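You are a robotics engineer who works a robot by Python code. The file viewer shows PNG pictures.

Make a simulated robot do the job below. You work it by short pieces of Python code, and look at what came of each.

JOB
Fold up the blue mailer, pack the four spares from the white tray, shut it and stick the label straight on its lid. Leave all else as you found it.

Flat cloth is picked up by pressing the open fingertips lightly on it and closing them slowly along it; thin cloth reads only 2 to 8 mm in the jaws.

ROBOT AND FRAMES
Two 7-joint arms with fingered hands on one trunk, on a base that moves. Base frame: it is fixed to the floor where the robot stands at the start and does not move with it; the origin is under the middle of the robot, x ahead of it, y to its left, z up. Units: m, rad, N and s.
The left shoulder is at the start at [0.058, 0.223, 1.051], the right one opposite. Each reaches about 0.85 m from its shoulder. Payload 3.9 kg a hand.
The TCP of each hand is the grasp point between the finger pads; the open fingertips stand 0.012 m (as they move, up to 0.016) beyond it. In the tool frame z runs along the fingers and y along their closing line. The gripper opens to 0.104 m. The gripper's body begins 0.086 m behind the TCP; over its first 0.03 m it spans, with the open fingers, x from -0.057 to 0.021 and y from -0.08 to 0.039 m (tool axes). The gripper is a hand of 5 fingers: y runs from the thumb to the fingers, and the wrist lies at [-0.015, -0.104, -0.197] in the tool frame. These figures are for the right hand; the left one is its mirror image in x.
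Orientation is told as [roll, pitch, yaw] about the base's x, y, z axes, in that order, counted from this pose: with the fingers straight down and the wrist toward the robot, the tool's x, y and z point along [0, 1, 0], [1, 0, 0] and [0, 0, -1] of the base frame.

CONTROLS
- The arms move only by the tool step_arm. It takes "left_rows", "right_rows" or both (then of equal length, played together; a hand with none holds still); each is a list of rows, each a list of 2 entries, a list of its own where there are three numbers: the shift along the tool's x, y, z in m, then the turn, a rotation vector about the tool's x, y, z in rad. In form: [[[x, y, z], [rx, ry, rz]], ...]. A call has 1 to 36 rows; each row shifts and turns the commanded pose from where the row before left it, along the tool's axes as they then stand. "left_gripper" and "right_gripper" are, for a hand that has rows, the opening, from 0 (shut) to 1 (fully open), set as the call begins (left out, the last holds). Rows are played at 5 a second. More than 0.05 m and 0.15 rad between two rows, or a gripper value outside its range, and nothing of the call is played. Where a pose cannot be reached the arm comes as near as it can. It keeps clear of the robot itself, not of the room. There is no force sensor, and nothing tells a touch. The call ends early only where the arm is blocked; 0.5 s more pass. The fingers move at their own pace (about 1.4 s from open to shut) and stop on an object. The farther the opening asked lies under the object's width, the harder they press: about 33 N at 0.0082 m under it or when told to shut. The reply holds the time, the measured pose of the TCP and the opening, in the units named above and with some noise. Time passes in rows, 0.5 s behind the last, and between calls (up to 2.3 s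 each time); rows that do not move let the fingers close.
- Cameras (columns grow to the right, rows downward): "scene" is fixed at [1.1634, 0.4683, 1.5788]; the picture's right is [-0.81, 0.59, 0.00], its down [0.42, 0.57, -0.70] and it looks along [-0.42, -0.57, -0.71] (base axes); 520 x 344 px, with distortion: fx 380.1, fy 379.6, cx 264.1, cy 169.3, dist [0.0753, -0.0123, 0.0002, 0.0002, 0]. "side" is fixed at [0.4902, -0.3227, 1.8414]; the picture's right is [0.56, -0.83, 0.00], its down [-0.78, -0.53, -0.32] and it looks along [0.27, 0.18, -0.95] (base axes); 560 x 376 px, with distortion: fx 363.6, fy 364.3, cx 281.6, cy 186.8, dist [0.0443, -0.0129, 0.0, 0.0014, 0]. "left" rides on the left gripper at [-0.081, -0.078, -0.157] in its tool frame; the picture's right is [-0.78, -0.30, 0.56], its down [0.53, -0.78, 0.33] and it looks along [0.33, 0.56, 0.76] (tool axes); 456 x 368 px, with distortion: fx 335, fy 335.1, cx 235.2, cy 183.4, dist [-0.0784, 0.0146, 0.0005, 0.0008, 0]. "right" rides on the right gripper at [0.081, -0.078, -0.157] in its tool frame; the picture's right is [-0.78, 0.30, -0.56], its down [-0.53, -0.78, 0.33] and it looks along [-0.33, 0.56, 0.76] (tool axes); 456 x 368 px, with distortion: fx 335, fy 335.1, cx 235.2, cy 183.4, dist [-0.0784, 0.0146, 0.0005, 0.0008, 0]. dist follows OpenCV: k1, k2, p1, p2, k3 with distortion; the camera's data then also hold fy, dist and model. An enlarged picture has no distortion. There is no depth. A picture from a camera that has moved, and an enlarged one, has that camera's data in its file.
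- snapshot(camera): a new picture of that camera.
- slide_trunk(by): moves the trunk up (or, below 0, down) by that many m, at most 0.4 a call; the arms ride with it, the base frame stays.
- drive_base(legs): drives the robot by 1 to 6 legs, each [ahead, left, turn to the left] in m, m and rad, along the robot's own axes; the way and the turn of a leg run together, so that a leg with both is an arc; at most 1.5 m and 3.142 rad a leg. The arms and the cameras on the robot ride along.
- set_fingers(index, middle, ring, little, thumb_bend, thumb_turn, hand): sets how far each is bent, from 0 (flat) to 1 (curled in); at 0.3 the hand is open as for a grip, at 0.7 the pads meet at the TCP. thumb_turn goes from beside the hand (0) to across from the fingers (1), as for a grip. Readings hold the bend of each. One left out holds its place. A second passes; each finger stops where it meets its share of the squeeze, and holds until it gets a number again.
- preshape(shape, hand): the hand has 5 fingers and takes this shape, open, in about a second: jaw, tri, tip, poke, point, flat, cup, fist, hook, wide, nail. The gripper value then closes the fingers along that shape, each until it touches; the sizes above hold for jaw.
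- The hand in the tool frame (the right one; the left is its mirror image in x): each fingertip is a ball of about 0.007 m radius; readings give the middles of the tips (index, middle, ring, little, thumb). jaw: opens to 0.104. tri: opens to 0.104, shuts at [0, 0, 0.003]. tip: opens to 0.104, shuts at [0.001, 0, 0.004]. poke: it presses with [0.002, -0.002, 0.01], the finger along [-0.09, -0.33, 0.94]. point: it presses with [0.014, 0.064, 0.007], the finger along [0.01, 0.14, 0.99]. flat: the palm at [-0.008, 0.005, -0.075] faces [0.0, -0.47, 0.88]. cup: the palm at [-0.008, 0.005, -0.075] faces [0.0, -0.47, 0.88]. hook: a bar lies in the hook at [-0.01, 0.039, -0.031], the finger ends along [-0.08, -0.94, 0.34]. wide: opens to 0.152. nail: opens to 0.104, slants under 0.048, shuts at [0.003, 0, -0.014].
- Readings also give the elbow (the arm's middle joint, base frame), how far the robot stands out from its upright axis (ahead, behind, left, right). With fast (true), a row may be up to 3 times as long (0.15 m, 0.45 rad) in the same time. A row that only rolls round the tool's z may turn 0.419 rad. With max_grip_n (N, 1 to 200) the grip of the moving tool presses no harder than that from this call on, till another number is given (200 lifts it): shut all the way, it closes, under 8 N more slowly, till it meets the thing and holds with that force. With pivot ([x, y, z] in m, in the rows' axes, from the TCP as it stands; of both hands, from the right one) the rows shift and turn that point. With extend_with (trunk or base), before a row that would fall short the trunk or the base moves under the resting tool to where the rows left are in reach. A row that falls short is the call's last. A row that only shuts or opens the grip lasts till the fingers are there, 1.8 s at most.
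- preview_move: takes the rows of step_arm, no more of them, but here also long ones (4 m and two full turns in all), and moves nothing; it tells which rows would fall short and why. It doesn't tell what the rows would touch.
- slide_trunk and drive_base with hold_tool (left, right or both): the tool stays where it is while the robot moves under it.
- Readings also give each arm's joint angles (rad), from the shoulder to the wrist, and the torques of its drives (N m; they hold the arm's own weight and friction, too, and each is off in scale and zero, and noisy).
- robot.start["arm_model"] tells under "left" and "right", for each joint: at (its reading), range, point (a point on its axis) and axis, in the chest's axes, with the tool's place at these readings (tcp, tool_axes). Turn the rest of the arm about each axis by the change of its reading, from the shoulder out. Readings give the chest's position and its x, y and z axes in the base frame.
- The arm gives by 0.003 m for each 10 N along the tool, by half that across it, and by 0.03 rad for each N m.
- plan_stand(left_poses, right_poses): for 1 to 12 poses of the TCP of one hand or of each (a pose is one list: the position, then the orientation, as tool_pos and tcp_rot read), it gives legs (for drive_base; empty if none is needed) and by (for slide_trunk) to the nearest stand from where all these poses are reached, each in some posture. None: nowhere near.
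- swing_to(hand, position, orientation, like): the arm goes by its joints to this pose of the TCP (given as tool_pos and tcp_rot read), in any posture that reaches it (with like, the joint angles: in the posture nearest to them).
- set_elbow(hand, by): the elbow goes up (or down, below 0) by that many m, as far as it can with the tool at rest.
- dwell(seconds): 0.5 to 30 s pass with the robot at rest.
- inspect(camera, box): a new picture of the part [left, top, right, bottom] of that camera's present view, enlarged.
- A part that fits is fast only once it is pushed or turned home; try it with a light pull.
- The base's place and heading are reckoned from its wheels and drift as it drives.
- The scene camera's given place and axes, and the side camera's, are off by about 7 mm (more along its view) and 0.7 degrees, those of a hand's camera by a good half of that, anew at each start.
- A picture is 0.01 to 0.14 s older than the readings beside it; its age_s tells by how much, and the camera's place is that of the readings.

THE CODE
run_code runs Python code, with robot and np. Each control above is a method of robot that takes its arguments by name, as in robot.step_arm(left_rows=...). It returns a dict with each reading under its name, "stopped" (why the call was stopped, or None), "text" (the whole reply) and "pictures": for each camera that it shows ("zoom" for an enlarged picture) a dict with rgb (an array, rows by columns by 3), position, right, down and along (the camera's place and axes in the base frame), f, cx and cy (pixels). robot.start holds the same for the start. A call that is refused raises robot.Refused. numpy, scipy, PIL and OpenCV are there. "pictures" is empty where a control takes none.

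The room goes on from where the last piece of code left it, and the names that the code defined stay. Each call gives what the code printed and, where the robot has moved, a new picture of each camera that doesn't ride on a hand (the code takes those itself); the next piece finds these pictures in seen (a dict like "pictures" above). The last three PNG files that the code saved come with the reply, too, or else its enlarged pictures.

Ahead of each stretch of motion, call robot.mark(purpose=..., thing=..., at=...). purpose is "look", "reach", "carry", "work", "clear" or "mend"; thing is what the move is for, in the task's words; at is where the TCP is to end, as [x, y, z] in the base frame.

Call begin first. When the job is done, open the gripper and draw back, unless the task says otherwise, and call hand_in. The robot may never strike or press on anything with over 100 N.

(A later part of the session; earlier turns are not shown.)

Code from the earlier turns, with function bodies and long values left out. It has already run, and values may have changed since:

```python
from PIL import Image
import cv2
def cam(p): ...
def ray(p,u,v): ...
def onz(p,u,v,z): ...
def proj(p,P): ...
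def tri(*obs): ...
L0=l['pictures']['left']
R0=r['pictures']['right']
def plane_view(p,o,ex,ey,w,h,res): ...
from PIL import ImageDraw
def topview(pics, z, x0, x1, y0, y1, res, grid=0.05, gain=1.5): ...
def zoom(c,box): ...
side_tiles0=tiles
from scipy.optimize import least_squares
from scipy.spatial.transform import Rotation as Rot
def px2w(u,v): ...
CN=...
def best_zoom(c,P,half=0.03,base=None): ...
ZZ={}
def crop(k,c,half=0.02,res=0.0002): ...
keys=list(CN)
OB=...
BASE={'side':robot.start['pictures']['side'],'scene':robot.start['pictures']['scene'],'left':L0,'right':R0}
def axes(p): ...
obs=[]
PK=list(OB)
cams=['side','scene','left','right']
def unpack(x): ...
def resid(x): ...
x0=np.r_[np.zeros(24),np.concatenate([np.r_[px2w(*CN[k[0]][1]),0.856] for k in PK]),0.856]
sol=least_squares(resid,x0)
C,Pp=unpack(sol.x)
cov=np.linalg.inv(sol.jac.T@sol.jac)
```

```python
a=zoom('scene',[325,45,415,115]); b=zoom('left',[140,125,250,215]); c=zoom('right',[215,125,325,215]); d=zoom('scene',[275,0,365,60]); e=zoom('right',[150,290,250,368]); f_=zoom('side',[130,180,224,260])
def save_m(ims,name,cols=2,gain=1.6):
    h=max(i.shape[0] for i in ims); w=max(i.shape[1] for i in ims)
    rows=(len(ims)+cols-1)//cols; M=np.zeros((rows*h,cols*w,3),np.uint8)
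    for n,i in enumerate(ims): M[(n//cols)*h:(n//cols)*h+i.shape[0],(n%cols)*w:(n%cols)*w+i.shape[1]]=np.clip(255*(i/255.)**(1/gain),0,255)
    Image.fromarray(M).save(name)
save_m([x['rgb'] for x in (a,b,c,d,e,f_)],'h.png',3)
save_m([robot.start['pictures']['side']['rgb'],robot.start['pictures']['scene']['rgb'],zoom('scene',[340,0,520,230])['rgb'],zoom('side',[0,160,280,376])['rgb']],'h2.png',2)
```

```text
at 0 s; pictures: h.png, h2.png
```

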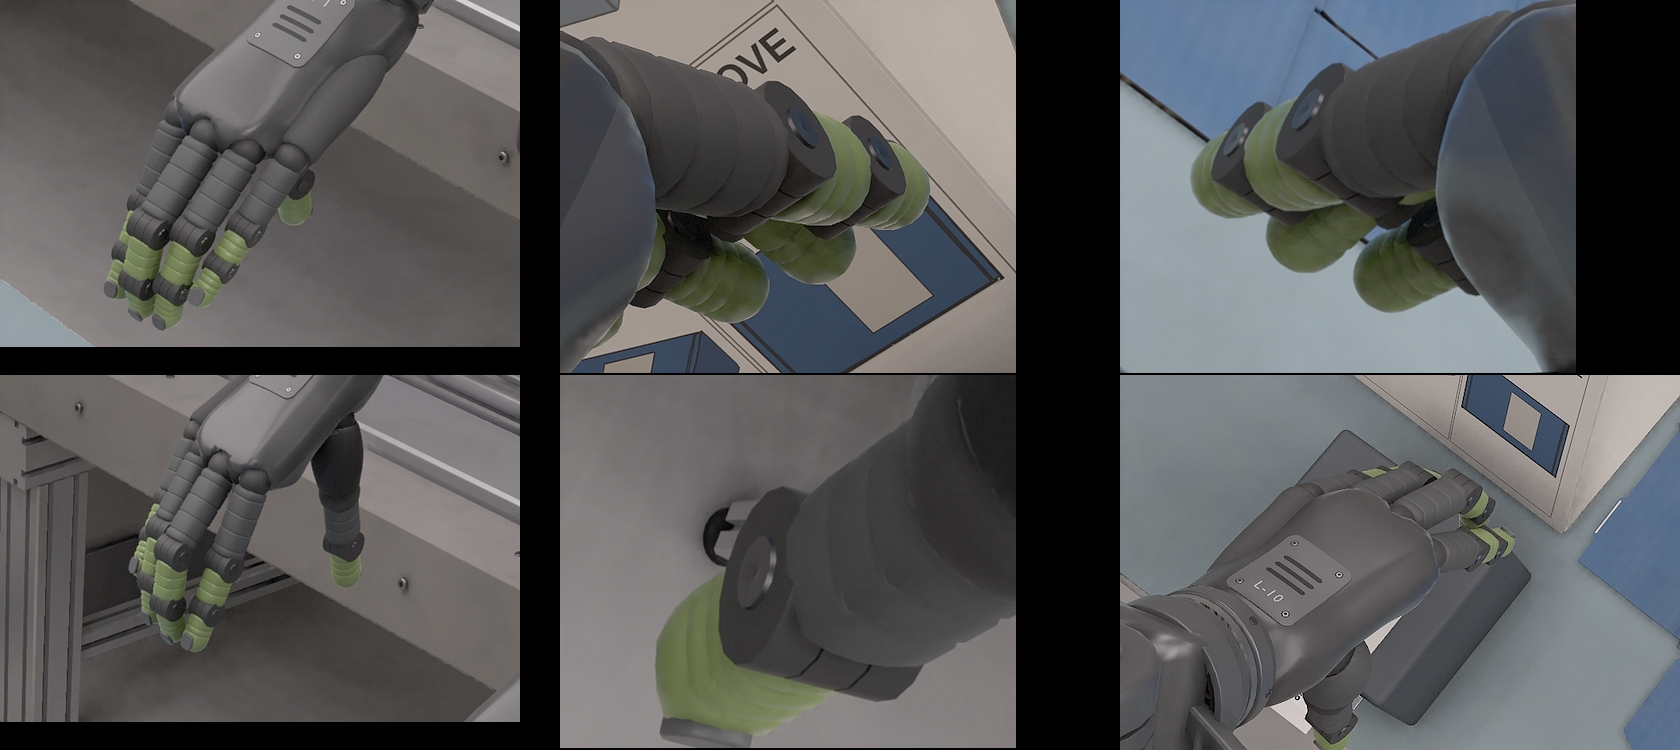

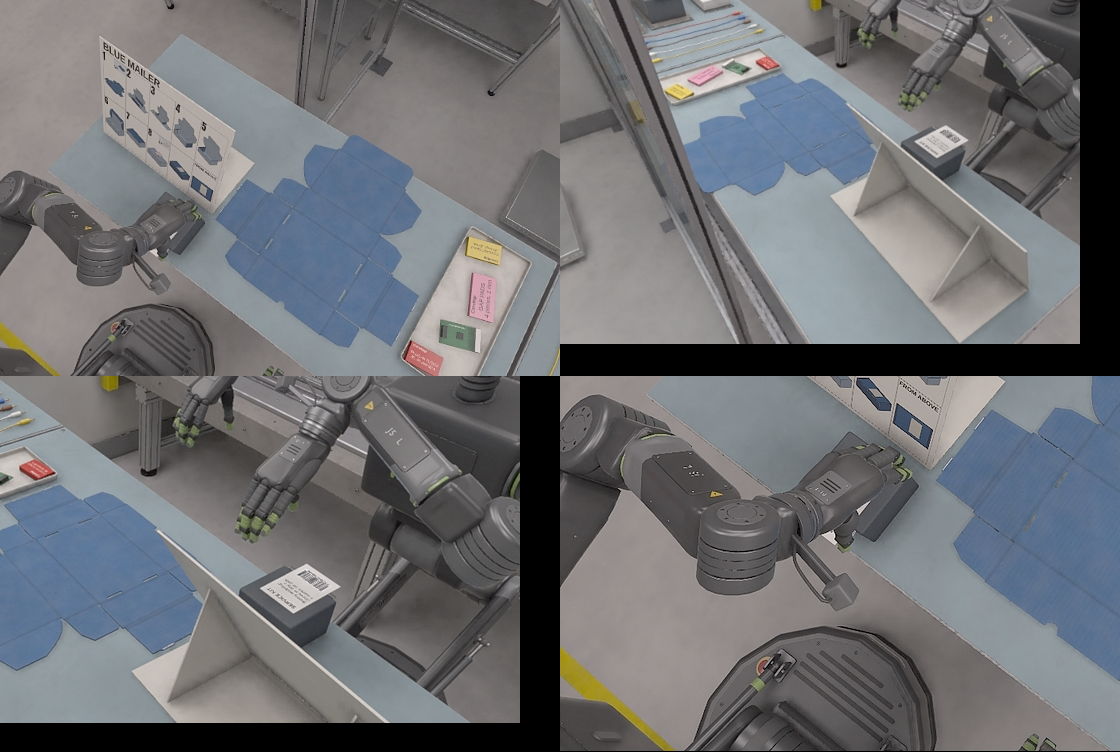

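```python
CORR={c:(sol.x[6*i:6*i+3].copy(),Rot.from_rotvec(sol.x[6*i+3:6*i+6]).as_matrix()) for i,c in enumerate(cams)}
def fix(p,c):
    if p.get('fixed'): return p
    q=dict(p); q['fixed']=True
    if c in('side','scene'):
        dp,Rm=CORR[c]; q['position']=np.array(p['position'])+dp
        for k in('right','down','along'): q[k]=Rm@np.array(p[k])
    else:
        A0=axes(BASE[c]); A=axes(p); dp,Rm=CORR[c]
        q['position']=np.array(p['position'])+A.T@(A0@dp)
        An=(A0@Rm.T@A0.T)@A
        q['right'],q['down'],q['along']=An
    return q
def zm(c,box): return fix(zoom(c,box),c)
def snap(c): return fix(robot.snapshot(camera=c)['pictures'][c],c)
SD=snap('side'); SC=snap('scene')
print('board top R',tri((SD,235.5,130.5),(SC,287,102)))
print('board top L',tri((SD,100,37),(SC,467,252)))
print('disp',tri((SD,206,221),(SC,342,143)))
a=zm('side',[260,0,560,200]); b=zm('scene',[0,0,260,344]); c=zm('left',[150,0,456,120])
save_m([a['rgb'],b['rgb'],c['rgb'],zm('side',[380,200,560,376])['rgb']],'h.png',2)
for uv in [(303,103),(321,98),(380,66),(340,95)]: print(uv,onz(SD,*uv,0).round(3))
for uv in [(108,226),(52,126),(115,208),(180,330)]: print(uv,onz(SC,*uv,0).round(3))
for uv in [(300,103),(306,0),(325,85),(340,0)]: print(uv, ray(SD,*uv)[1].round(3))
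```

```text
board top R (array([ 0.7509269 , -0.02757034,  1.114487  ]), [0.0005, 0.0005])
board top L (array([0.77051453, 0.39388311, 1.10949529]), [0.0008, 0.0008])
disp (array([ 0.56475821, -0.02990524,  0.90452915]), [0.0078, 0.0078])
(303, 103) [1.514 0.21  0.   ]
(321, 98) [1.601 0.141 0.   ]
(380, 66) [ 1.983 -0.034  0.   ]
(340, 95) [1.679 0.06  0.   ]
(108, 226) [ 1.129 -0.944  0.   ]
(52, 126) [ 1.132 -1.941  0.   ]
(115, 208) [ 1.059 -1.037  0.   ]
(180, 330) [ 1.075 -0.258  0.   ]
(300, 103) [ 0.467  0.253 -0.847]
(306, 0) [ 0.628  0.351 -0.694]
(325, 85) [ 0.532  0.219 -0.818]
(340, 0) [ 0.669  0.28  -0.689]
at 0 s; pictures: h.png
```

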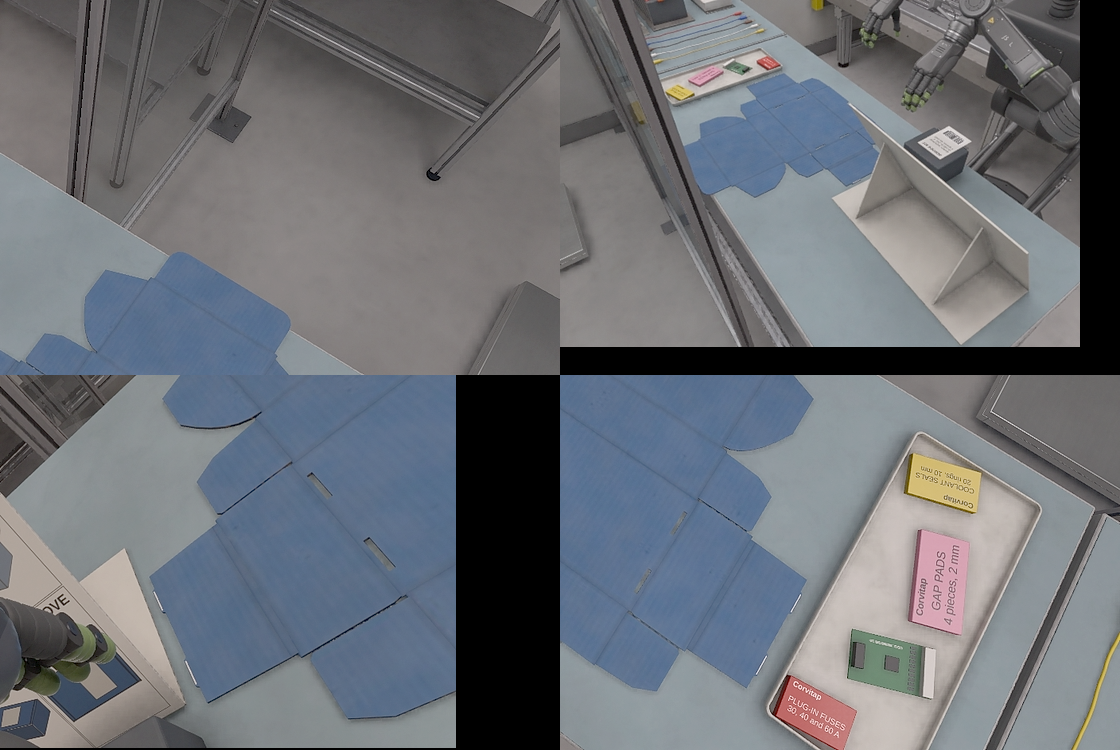

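```python
R_DOWN=np.array([[0,1,0],[1,0,0],[0,0,-1.]]).T
def rpy2R(rpy): return Rot.from_euler('xyz',rpy).as_matrix()@R_DOWN
def R2rpy(Rm): return Rot.from_matrix(Rm@R_DOWN.T).as_euler('xyz')
ST=dict(robot.start)
def pose(h,s=None):
    s=s or ST; return np.array(s[h+'_tool_pos']),rpy2R(s[h+'_tcp_rot'])
AM=robot.start['arm_model']
def fk(h,q,chest=None):
    m=AM[h]; Rm=np.eye(3); t=np.zeros(3); pts=[]; axs=[]
    for i in range(7):
        p=np.array(m['point'][i]); a=np.array(m['axis'][i]); a=a/np.linalg.norm(a)
        pts.append(Rm@p+t); axs.append(Rm@a)
        Ri=Rot.from_rotvec(a*(q[i]-m['at'][i])).as_matrix()
        t=Rm@(p-Ri@p)+t; Rm=Rm@Ri
    cp,cR=chest if chest is not None else (np.array(ST['chest position']),np.array(ST['chest axes']).T)
    return cp+cR@(Rm@np.array(m['tcp'])+t), cR@Rm@np.array(m['tool_axes']).T, np.array(pts)@cR.T+cp, np.array(axs)@cR.T
for h in('left','right'):
    p,Rm,pts,axs=fk(h,ST[h+'_joint angles']); print(p.round(4),ST[h+'_tool_pos'],pts.round(3)); print('wrist in tool',((pts[5:]-p)@Rm).round(3),(axs[6]@Rm).round(3))
pr,Rr=pose('right')
z1=zm('scene',[285,0,372,58]); z2=zm('scene',[270,0,420,100])
im=plane_view(z1,pr+Rr@[0.008,0.10,-0.15],Rr@[0,-1,0],Rr@[0,0,1],0.2,0.18,0.00025)
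I=Image.fromarray(np.clip(255*(im/255.)**(1/1.7),0,255).astype(np.uint8)); d=ImageDraw.Draw(I)
for y in np.arange(-0.1,0.101,0.02):
    for z in np.arange(-0.14,0.03,0.02):
        u=(0.1-y)/0.00025; v=(z+0.15)/0.00025; d.ellipse([u-1.5,v-1.5,u+1.5,v+1.5],fill='yellow')
    d.text((u-10,2),f'{y:.2f}',fill='yellow')
for z in np.arange(-0.14,0.03,0.02): d.text((2,(z+0.15)/0.00025-12),f'{z:.2f}',fill='yellow')
for t in ST['right_fingertips']:
    u=(0.1-t[1])/0.00025; v=(t[2]+0.15)/0.00025; d.ellipse([u-28,v-28,u+28,v+28],outline='red')
I.save('h.png')
pl,Rl=pose('left')
z3=zm('scene',[325,55,412,113]); z4=zm('side',[135,180,229,243])
def mark_pts(p,P,r=4,col='red',gain=1.6):
    I=Image.fromarray(np.clip(255*(p['rgb']/255.)**(1/gain),0,255).astype(np.uint8)); d=ImageDraw.Draw(I)
    for u,v in proj(p,P): d.ellipse([u-r,v-r,u+r,v+r],outline=col)
    return np.array(I)
def tips(h,s=None):
    s=s or ST; p,Rm=pose(h,s); return p+np.array(s[h+'_fingertips'])@Rm.T
save_m([mark_pts(z1,tips('right')),mark_pts(z3,tips('left')),mark_pts(z4,tips('left'))],'h2.png',3,1)
```

```text
[ 0.4994 -0.0433  1.0275] [0.5022, -0.0452, 1.0273] [[ 0.056  0.154  1.051]
 [ 0.056  0.223  1.051]
 [ 0.153  0.235  1.061]
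 [ 0.381  0.245  1.095]
 [ 0.399  0.158  1.138]
 [ 0.395 -0.028  1.225]
 [ 0.428 -0.028  1.181]]
wrist in tool [[ 0.015 -0.104 -0.197]
 [ 0.015 -0.071 -0.153]] [ 0.    -0.602 -0.799]
[ 0.3277 -0.3753  0.9919] [0.3294, -0.3765, 0.9904] [[ 0.056 -0.153  1.051]
 [ 0.056 -0.223  1.051]
 [ 0.014 -0.296  1.101]
 [-0.066 -0.474  1.223]
 [ 0.031 -0.457  1.22 ]
 [ 0.223 -0.39   1.189]
 [ 0.256 -0.39   1.145]]
wrist in tool [[-0.015 -0.104 -0.197]
 [-0.015 -0.071 -0.153]] [0.    0.602 0.799]
at 0 s; pictures: h.png, h2.png
```

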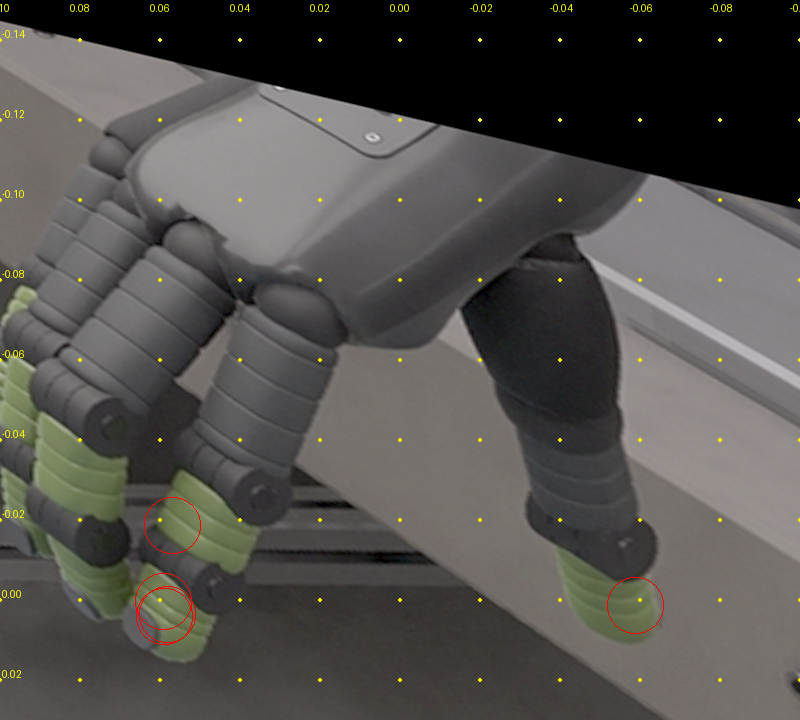

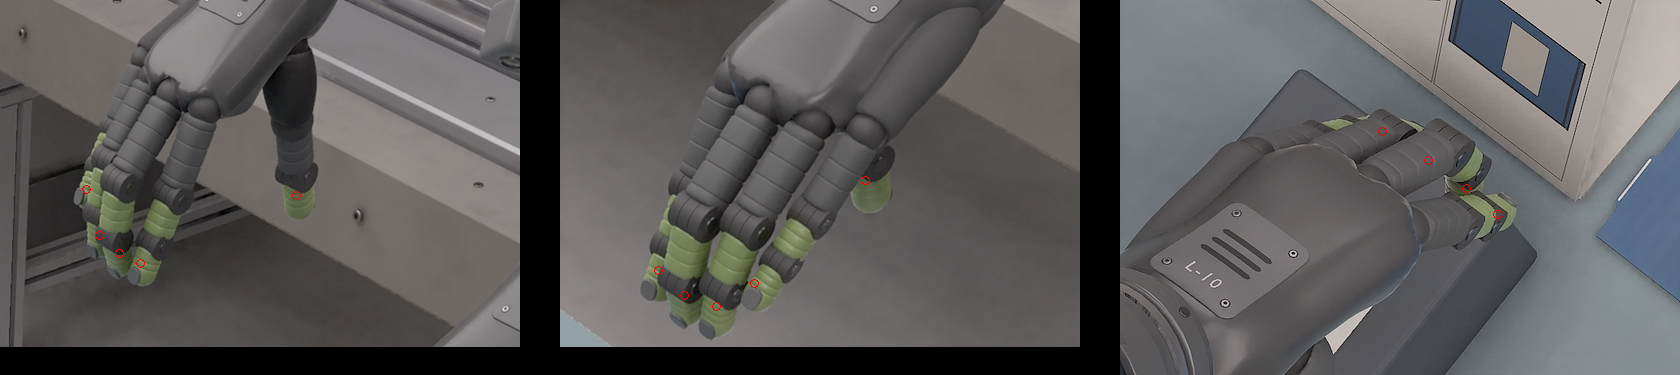

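```python
zl=zm('left',[140,125,250,215]); zr=zm('right',[215,125,325,215]); zlt=zm('left',[220,300,320,368]); zrt=zm('right',[150,290,250,368])
def ball_pts(p,P,rad=0.007,gain=1.6):
    I=Image.fromarray(np.clip(255*(p['rgb']/255.)**(1/gain),0,255).astype(np.uint8)); d=ImageDraw.Draw(I)
    for X,(u,v) in zip(P,proj(p,P)):
        r=p['f']*rad/((X-p['position'])@p['along']); d.ellipse([u-r,v-r,u+r,v+r],outline='red')
    return np.array(I)
save_m([ball_pts(zl,tips('left')),ball_pts(zr,tips('right')),ball_pts(zlt,tips('left')),ball_pts(zrt,tips('right'))],'h2.png',2,1)
for z_,h in((zl,'left'),(zr,'right'),(zlt,'left'),(zrt,'right'),(z1,'right'),(z3,'left'),(z4,'left')): print(proj(z_,tips(h)).round(0).tolist())
save_m([cv2.resize(ball_pts(z1,tips('right'))[120:330,50:350],None,fx=2,fy=2),cv2.resize(ball_pts(z3,tips('left'))[140:347,50:350],None,fx=2,fy=2),cv2.resize(ball_pts(z4,tips('left'))[90:300,200:500],None,fx=2,fy=2)],'h.png',3,1)
```

```text
[[324.0, 163.0], [253.0, 217.0], [158.0, 262.0], [19.0, 286.0], [557.0, 936.0]]
[[132.0, 173.0], [205.0, 225.0], [293.0, 270.0], [437.0, 293.0], [-94.0, 941.0]]
[[-7.0, -582.0], [-84.0, -523.0], [-187.0, -474.0], [-337.0, -448.0], [245.0, 255.0]]
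[[441.0, -547.0], [520.0, -491.0], [615.0, -442.0], [771.0, -418.0], [198.0, 283.0]]
[[141.0, 264.0], [120.0, 254.0], [99.0, 235.0], [86.0, 190.0], [296.0, 195.0]]
[[99.0, 270.0], [124.0, 296.0], [157.0, 307.0], [195.0, 283.0], [305.0, 180.0]]
[[377.0, 215.0], [347.0, 189.0], [308.0, 160.0], [263.0, 132.0], [169.0, 459.0]]
at 0 s; pictures: h2.png, h.png
```

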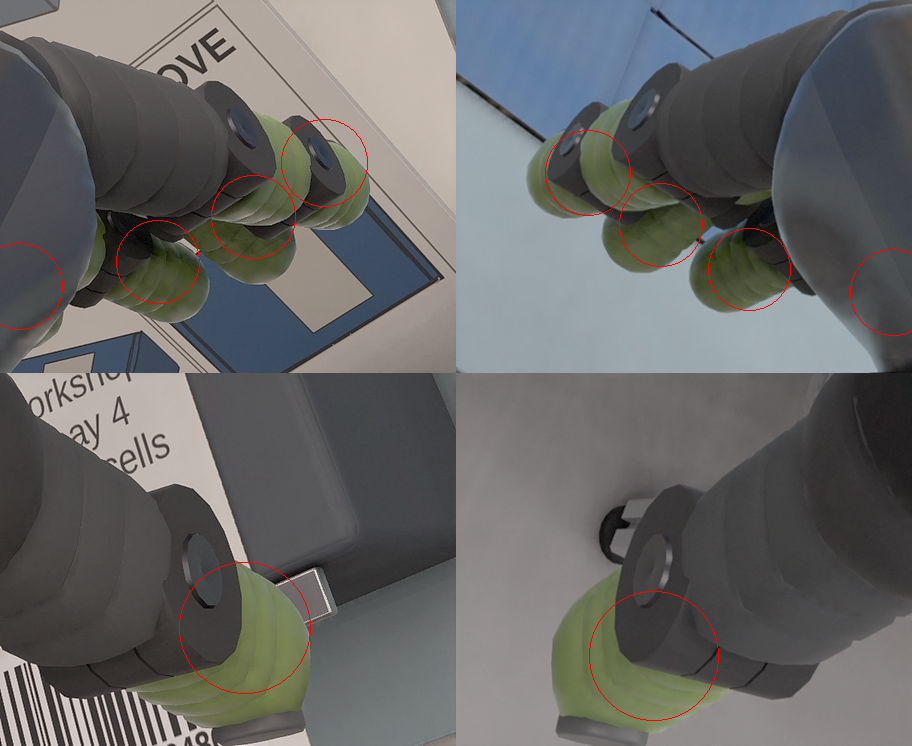

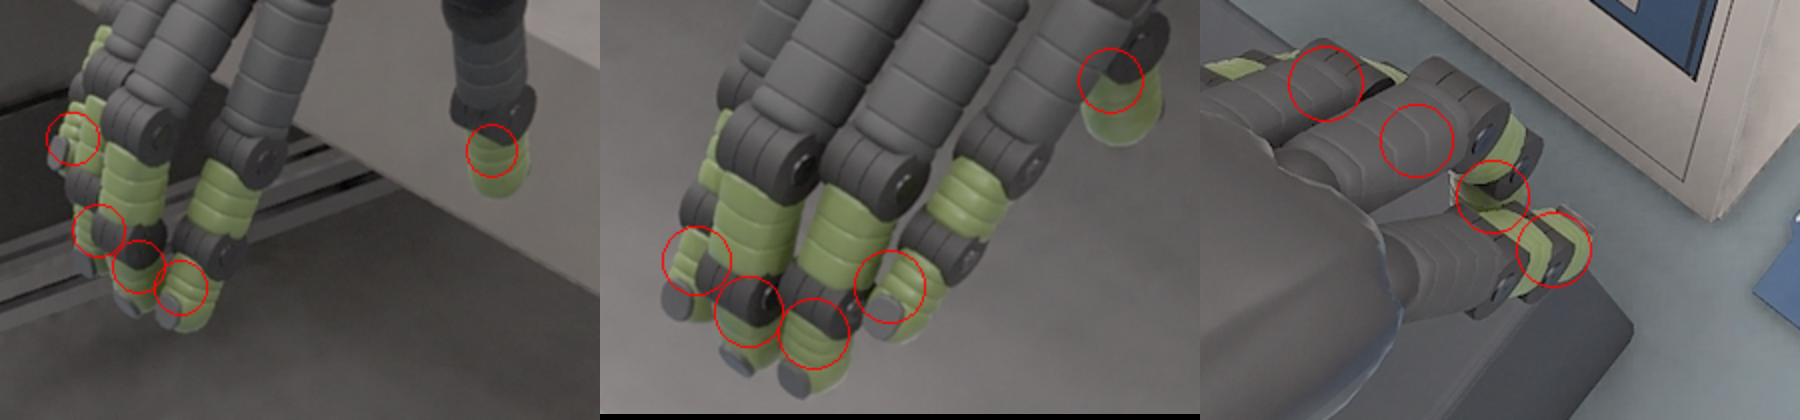

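```python
ZB=0.8487
T0=[fix(t,'side') for t in side_tiles0]
topview(T0,ZB,0.38,1.08,-0.84,0.16,0.0007).save('top.png')
zb=zm('scene',[390,0,520,220])
P=[[x,0,z] for x in(0.1,0.2,0.3) for z in (0.2,0.4,0.6,0.8,0.9,1.0,1.1)]
I=Image.fromarray(mark_pts(zb,P,2,gain=2)).resize((1040,694)); d=ImageDraw.Draw(I)
for p_,(u,v) in zip(P,proj(zb,P)): d.text((2*u+5,2*v),f'{p_[0]},{p_[2]}',fill='yellow')
I.save('h.png')
for x in (0.95,1.0,1.05,1.1):
    print(x,robot.plan_stand(left_poses=[[0.58,-0.26,0.86,0,0,-0.3]],right_poses=[[x,-0.38,0.83,0,-0.35,0.15]])['text'])
for uv in [(207,335),(213,360),(180,308)]: print([onz(SD,*uv,z).round(3) for z in (0.2,0.3)])
```

```text
0.95 legs: [[0.225, -0.075, 0.0]]
by: -0.1
1.0 legs: [[0.3, -0.075, 0.0]]
by: 0.0
1.05 legs: [[0.3, -0.15, 0.0], [0.0, 0.0, 0.262]]
by: 0.0
1.1 legs: [[0.3, -0.225, 0.0], [0.0, 0.0, 0.524]]
by: 0.0
[array([ 0.252, -0.12 ,  0.2  ]), array([ 0.266, -0.133,  0.3  ])]
[array([ 0.192, -0.198,  0.2  ]), array([ 0.211, -0.206,  0.3  ])]
[array([0.271, 0.04 , 0.2  ]), array([0.284, 0.017, 0.3  ])]
at 0 s; pictures: scene, side, top.png, h.png
```

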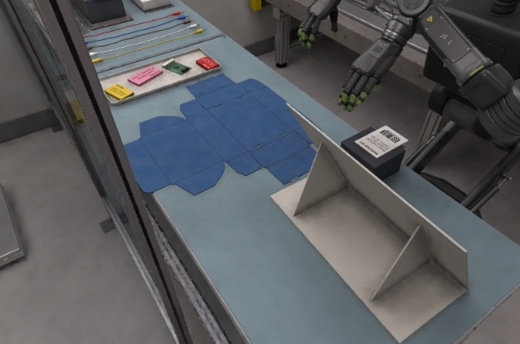

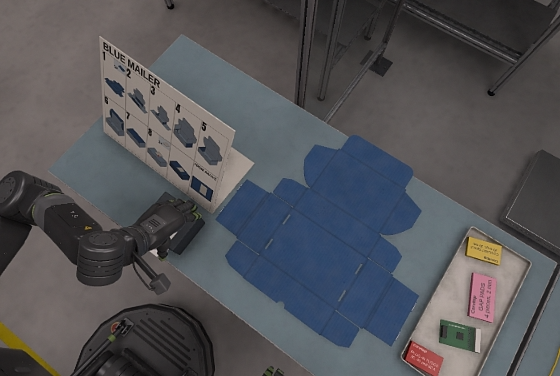

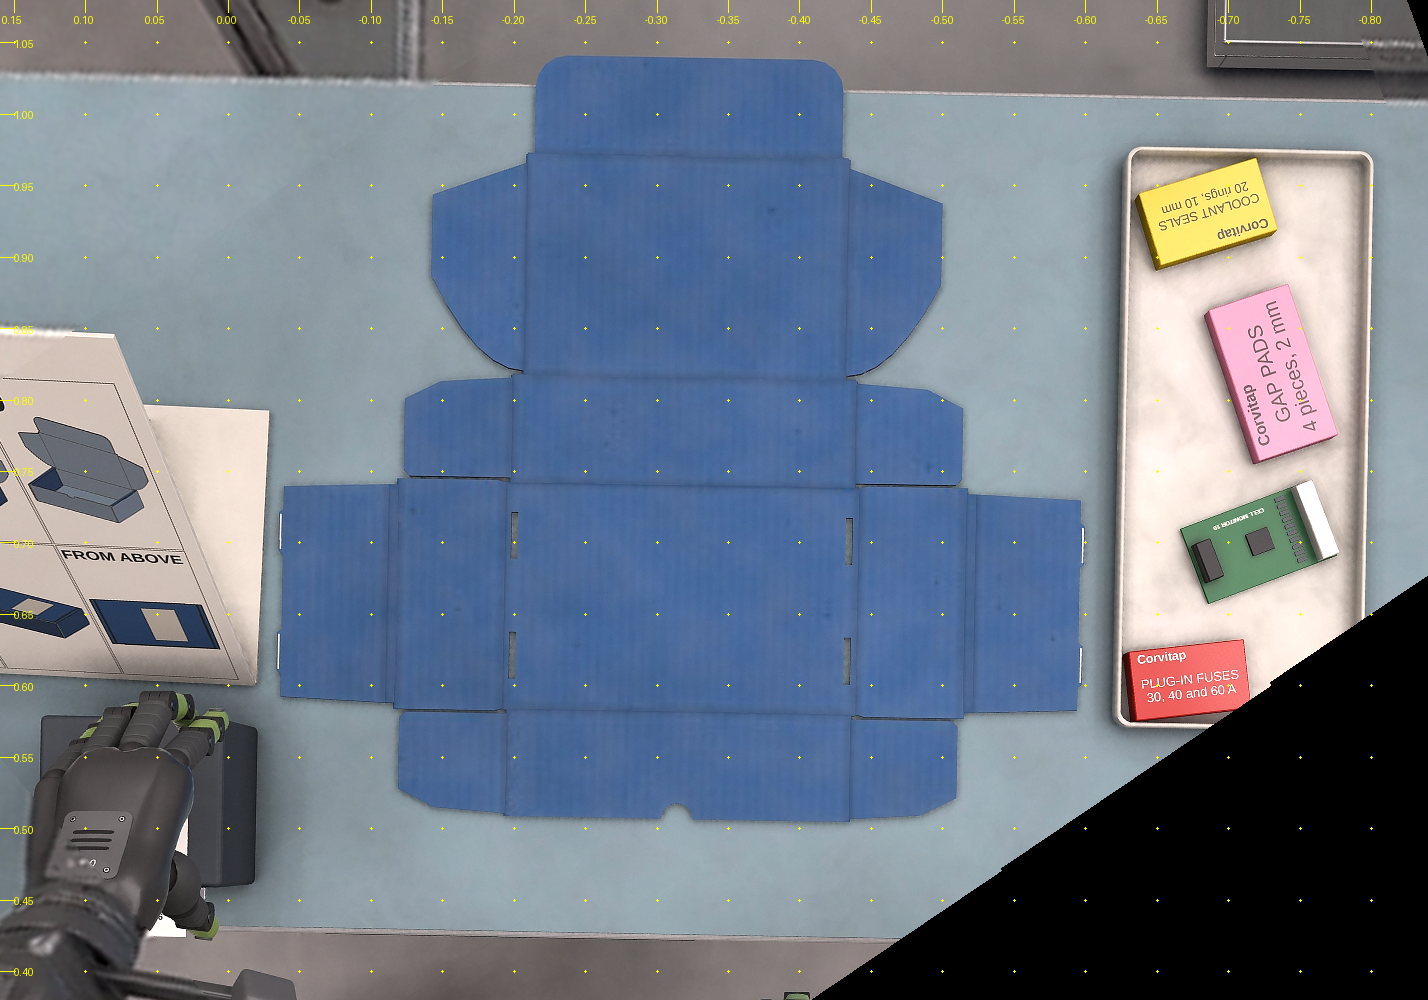

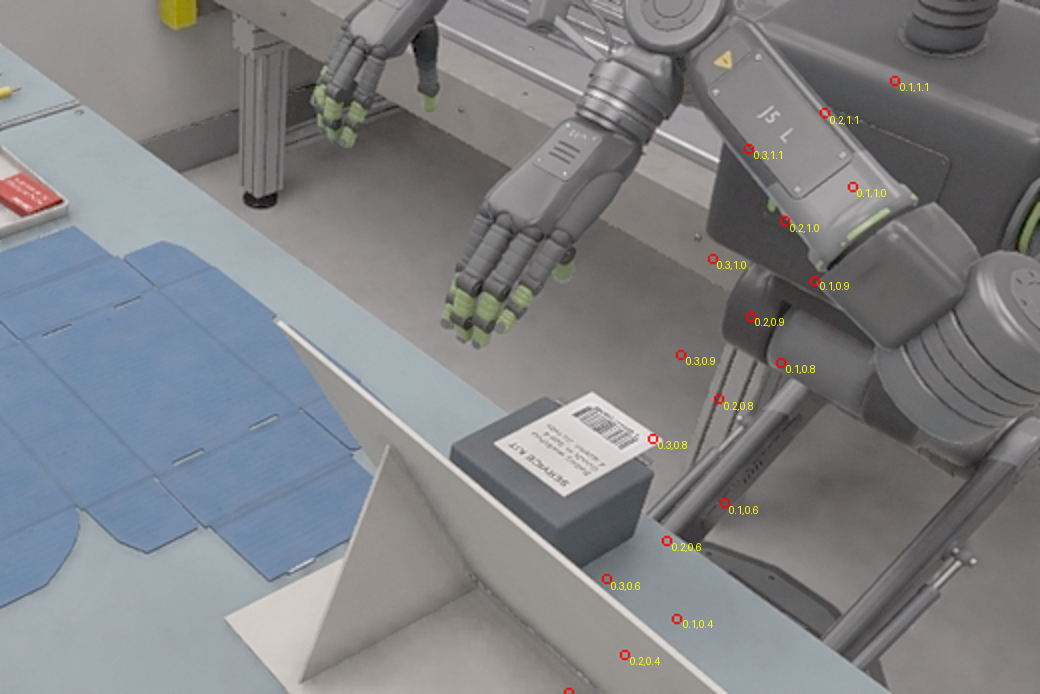

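```python
def ik(h,p,Rm,chest,q0=None,tries=6,seed=0):
    lo,hi=np.array(AM[h]['range']).T; mid=(lo+hi)/2; half=(hi-lo)/2; rng=np.random.default_rng(seed); best=None
    for t in range(tries):
        qi=np.clip(np.array(q0 if (q0 is not None and t==0) else mid+rng.uniform(-.7,.7,7)*half),lo+1e-3,hi-1e-3)
        def f(q):
            a,b,pts,_=fk(h,q,chest)
            return np.r_[(a-p)*100,Rot.from_matrix(b@Rm.T).as_rotvec()*30,((q-mid)/half)**3*0.3]
        s=least_squares(f,qi,bounds=(lo,hi),max_nfev=60)
        if best is None or s.cost<best.cost: best=s
    q=best.x; a,b,pts,_=fk(h,q,chest)
    return q,np.linalg.norm(a-p),np.min(np.minimum(q-lo,hi-q)),pts[3]
def Ry(a): return Rot.from_euler('y',a).as_matrix()
def Rz(a): return Rot.from_euler('z',a).as_matrix()
def Rx(a): return Rot.from_euler('x',a).as_matrix()
D=np.radians
def ori(up=0,yaw=0,roll=0): return Rz(D(yaw))@Ry(-D(up))@Rx(D(roll))@R_DOWN   # up: fingers tip forward; degrees
tests=[('hook','right',[1.0,-0.39,0.83],ori(10,15),0.25),('arc60','right',[0.86,-0.39,1.08],ori(25,15),0.25),('arc115','right',[0.60,-0.39,1.08],ori(30,25),0.25),
('hold','left',[0.615,-0.26,0.86],ori(0,-25),0.25),('front','right',[0.31,-0.40,0.80],ori(15,35),-0.05),('endR','right',[0.485,-0.44,0.88],ori(0,90),-0.05),('hold2','left',[0.49,-0.25,0.86],ori(0,-80),-0.05),('label','left',[0.44,0.06,0.92],ori(75,0),0.0)]
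for dz,pit in((0,9.6),(0.15,5)):
    for n,h,p,Rm,bx in tests:
        ch=(np.array([0.018+bx,-0.31,1.057+dz]),Ry(D(pit)))
        q,e,m,el=ik(h,np.array(p),Rm,ch,tries=4); print(dz,n,q.round(2),round(e,4),round(m,2),el.round(2))
print(onz(zb,130,100,0))
```

```text
0 hook [ 1.48  0.28 -1.19  0.99  0.85 -0.93  0.47] 0.0 0.68 [ 0.62 -0.6   0.98]
0 arc60 [ 1.93  0.64 -1.3   1.79  0.95 -1.24  0.95] 0.0 0.72 [ 0.58 -0.71  1.11]
0 arc115 [-0.26  2.25  1.27  2.51  1.37 -1.    1.44] 0.0212 0.0 [ 0.4  -0.77  1.25]
0 hold [ 1.85  0.64 -1.65  2.46  0.97 -1.39  1.46] 0.0001 0.05 [0.58 0.1  1.08]
0 front [ 0.61  0.83 -0.78  2.51  0.5  -1.23  0.63] 0.0206 0.0 [ 0.12 -0.76  0.85]
0 endR [ 1.79  0.73 -1.57  1.47 -1.03  1.18  2.22] 0.0 0.78 [ 0.26 -0.73  1.07]
0 hold2 [ 1.82  0.6  -1.68  1.52 -1.15  0.95  2.54] 0.0 0.46 [0.29 0.08 1.07]
0 label [-0.32  0.42  0.46  2.31 -0.16  0.04  0.76] 0.0 0.21 [-0.07  0.06  0.78]
0.15 hook [ 1.19  0.16 -1.18  0.71  0.75 -0.62  0.4 ] 0.0 0.56 [ 0.6  -0.57  1.06]
0.15 arc60 [ 1.43  0.67 -1.25  1.93  0.56 -1.16  1.05] 0.0 0.59 [ 0.57 -0.72  1.15]
0.15 arc115 [-0.83  2.4   1.02  2.51  0.62 -0.98  1.76] 0.0767 0.0 [ 0.52 -0.74  1.35]
0.15 hold [ 0.97  0.66 -1.47  2.32  0.36 -1.43  1.17] 0.0 0.19 [0.52 0.1  1.03]
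0.15 front [ 0.18  0.82 -0.91  2.26  0.04 -0.81  0.67] 0.0 0.26 [ 0.04 -0.76  0.97]
0.15 endR [ 1.34  0.69 -1.46  1.39 -1.24  1.05  2.09] 0.0 0.91 [ 0.26 -0.72  1.12]
0.15 hold2 [ 1.29  0.55 -1.46  1.42 -1.47  0.91  2.45] 0.0 0.56 [0.28 0.07 1.1 ]
0.15 label [-0.43  0.41  0.21  1.88  0.35  0.54  0.12] 0.0 0.64 [-0.07  0.05  0.93]
[-0.53906531 -1.67327337  0.        ]
at 0 s; pictures: none, as the robot has not moved
```

```python
def upd(r):
    global ST
    ST.update({k:v for k,v in r.items() if k not in('pictures',)})
    if r.get('stopped'): print('STOPPED:',r['stopped'])
    return r
robot.mark(purpose='reach',thing='blue mailer',at=[0.615,-0.26,0.86])
r=upd(robot.slide_trunk(by=0.15,hold_tool='both')); print(r['text'])
```

```text
time: 2.8
left_tool_pos: [0.5011, -0.044, 1.0252]
left_tcp_rot: [0.002, 0.002, 0.002]
left_width: 0.1035
left_shape: jaw
left_bend: [0.3, 0.3, 0.3, 0.3, 0.3, 0.97]
left_fingertips: [[-0.0062, 0.0575, 0.0024], [0.0108, 0.0592, 0.0048], [0.0284, 0.0595, 0.0], [0.0429, 0.0569, -0.0184], [-0.0007, -0.0589, 0.0017]]
left_joint angles: [1.468, 0.188, -1.379, 1.651, 0.824, -1.635, 1.363]
left_joint torques: [17.72, -0.78, 8.84, 0.46, -0.76, 0.25, -0.2]
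left_elbow: [0.3416, 0.2645, 1.1746]
right_tool_pos: [0.3294, -0.3772, 0.988]
right_tcp_rot: [0.003, 0.003, -0.002]
right_width: 0.1036
right_shape: jaw
right_bend: [0.3, 0.3, 0.3, 0.3, 0.3, 0.97]
right_fingertips: [[0.0055, 0.0581, 0.0035], [-0.0108, 0.0588, 0.0041], [-0.0279, 0.0591, 0.0004], [-0.0433, 0.0569, -0.0187], [-0.0004, -0.0589, 0.0014]]
right_joint angles: [0.449, 1.925, -0.714, 2.393, 1.038, -0.696, 0.977]
right_joint torques: [6.53, 8.43, 5.38, 0.16, -0.18, 0.37, -0.04]
right_elbow: [-0.0112, -0.534, 1.306]
trunk travel left (down, up): [-0.325, 0.066]
robot x, y, heading: [0.0001, 0.0014, -0.003]
stands out: [0.578, 0.353, 0.323, 0.613]
chest position: [-0.0241, -0.0031, 1.2097]
chest axes: [[0.9998, 0.0001, -0.0189], [0.0, 1.0, 0.002], [0.0189, -0.002, 0.9998]]
at 3 s; pictures: scene, side
```

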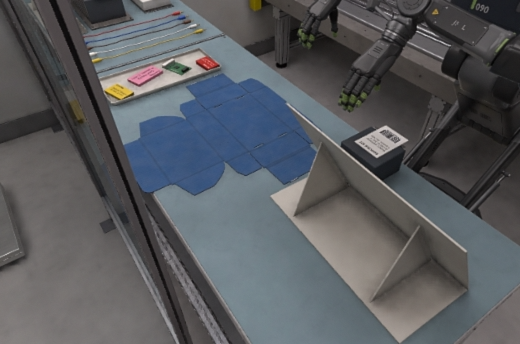

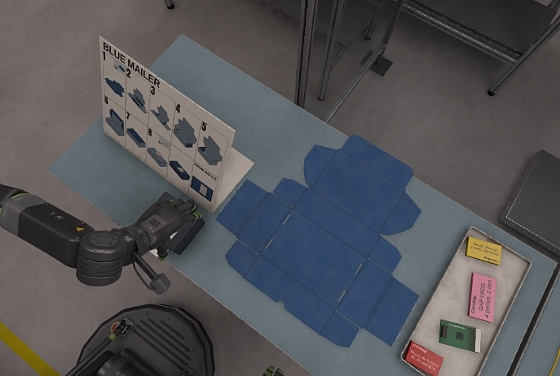

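```python
cp=np.array(ST['chest position']); cR=np.array(ST['chest axes']).T
for bx in(0.25,0.27):
    for up in (10,20):
        q,e,m,el=ik('right',np.array([1.02,-0.39,0.83]),ori(up,15),(cp+[bx,-0.30,0],cR),tries=3); print(bx,up,q.round(2),round(e,4),round(m,2),el.round(2))
r=upd(robot.drive_base(legs=[[0.27,-0.305,0.0]])); print(r['text'])
```

```text
0.25 10 [ 1.26 -0.07 -1.44  0.13  1.45 -0.41 -0.11] 0.0278 0.1 [ 0.57 -0.48  1.11]
0.25 20 [ 1.19 -0.06 -1.17  0.13  1.31 -0.23 -0.24] 0.0135 0.1 [ 0.57 -0.49  1.09]
0.27 10 [ 1.24 -0.07 -1.3   0.14  1.31 -0.43 -0.11] 0.0117 0.1 [ 0.59 -0.48  1.1 ]
0.27 20 [ 1.14  0.03 -1.16  0.35  0.93 -0.29  0.14] 0.0002 0.32 [ 0.58 -0.52  1.08]
time: 6.0
left_tool_pos: [0.7665, -0.3569, 1.0269]
left_tcp_rot: [0.002, 0.0, -0.01]
left_width: 0.1035
left_shape: jaw
left_bend: [0.3, 0.3, 0.3, 0.3, 0.3, 0.97]
left_fingertips: [[-0.0062, 0.0575, 0.0024], [0.0108, 0.0592, 0.0048], [0.0284, 0.0595, 0.0], [0.0429, 0.0569, -0.0184], [-0.0007, -0.0589, 0.0017]]
left_joint angles: [1.47, 0.188, -1.377, 1.651, 0.826, -1.637, 1.361]
left_joint torques: [16.85, 0.28, 8.39, 0.82, -0.83, 0.37, -0.13]
left_elbow: [0.6064, -0.0467, 1.1716]
right_tool_pos: [0.5914, -0.6889, 0.9894]
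right_tcp_rot: [0.001, 0.003, -0.009]
right_width: 0.1036
right_shape: jaw
right_bend: [0.3, 0.3, 0.3, 0.3, 0.3, 0.97]
right_fingertips: [[0.0055, 0.0581, 0.0035], [-0.0108, 0.0588, 0.0041], [-0.0279, 0.0591, 0.0004], [-0.0433, 0.0569, -0.0187], [-0.0004, -0.0589, 0.0014]]
right_joint angles: [0.449, 1.929, -0.71, 2.393, 1.044, -0.698, 0.974]
right_joint torques: [6.02, 7.8, 5.24, -0.16, -0.33, 0.26, 0.09]
right_elbow: [0.2458, -0.8414, 1.3093]
trunk travel left (down, up): [-0.323, 0.069]
robot x, y, heading: [0.2683, -0.3071, -0.007]
stands out: [0.578, 0.353, 0.323, 0.613]
chest position: [0.2414, -0.31, 1.2085]
chest axes: [[0.9998, -0.0105, -0.0189], [0.0106, 0.9999, 0.002], [0.0189, -0.0022, 0.9998]]
at 6 s; pictures: scene, side
```

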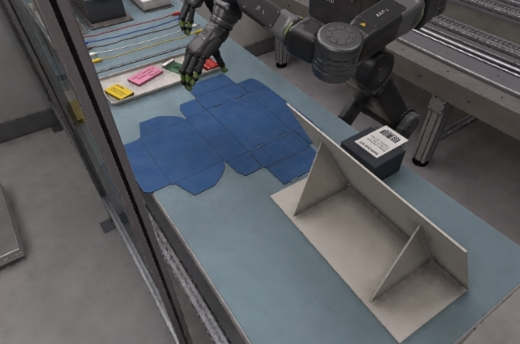

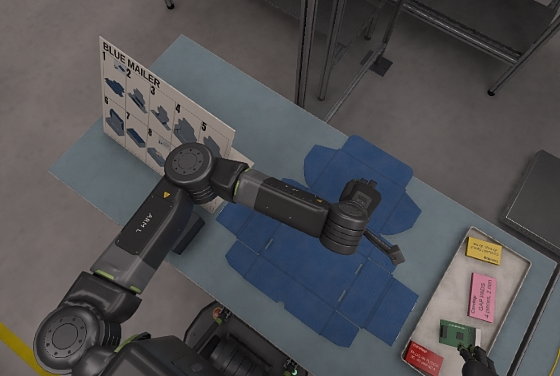

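```python
L1=snap('left'); R1=snap('right')
R1z=[zm('right',[0,0,228,184]),zm('right',[228,0,456,184]),zm('right',[114,0,342,184])]
L1z=[zm('left',[228,0,456,184]),zm('left',[228,184,456,368])]
robot.mark(purpose='reach',thing='lid of the blue mailer',at=[1.0,-0.39,0.83])
r=upd(robot.preshape(shape='hook',hand='right'))
print(r['right_bend'],r['right_fingertips'],r['right_width'])
R2=snap('right')
save_m([L1['rgb'],R1['rgb'],R2['rgb'],zm('scene',[150,0,270,80])['rgb']],'h.png',2)
topview([L1]+L1z,ZB,0.38,1.08,-0.84,0.16,0.0007).save('top.png')
```

```text
[0.57, 0.51, 0.55, 0.63, 0.34, 0.15] [[0.008, 0.0341, -0.0161], [-0.0104, 0.0389, -0.0101], [-0.0287, 0.0347, -0.0142], [-0.0467, 0.0251, -0.0279], [0.0495, 0.0491, -0.0419]] 0.0397
at 8 s; pictures: scene, side, h.png, top.png
```

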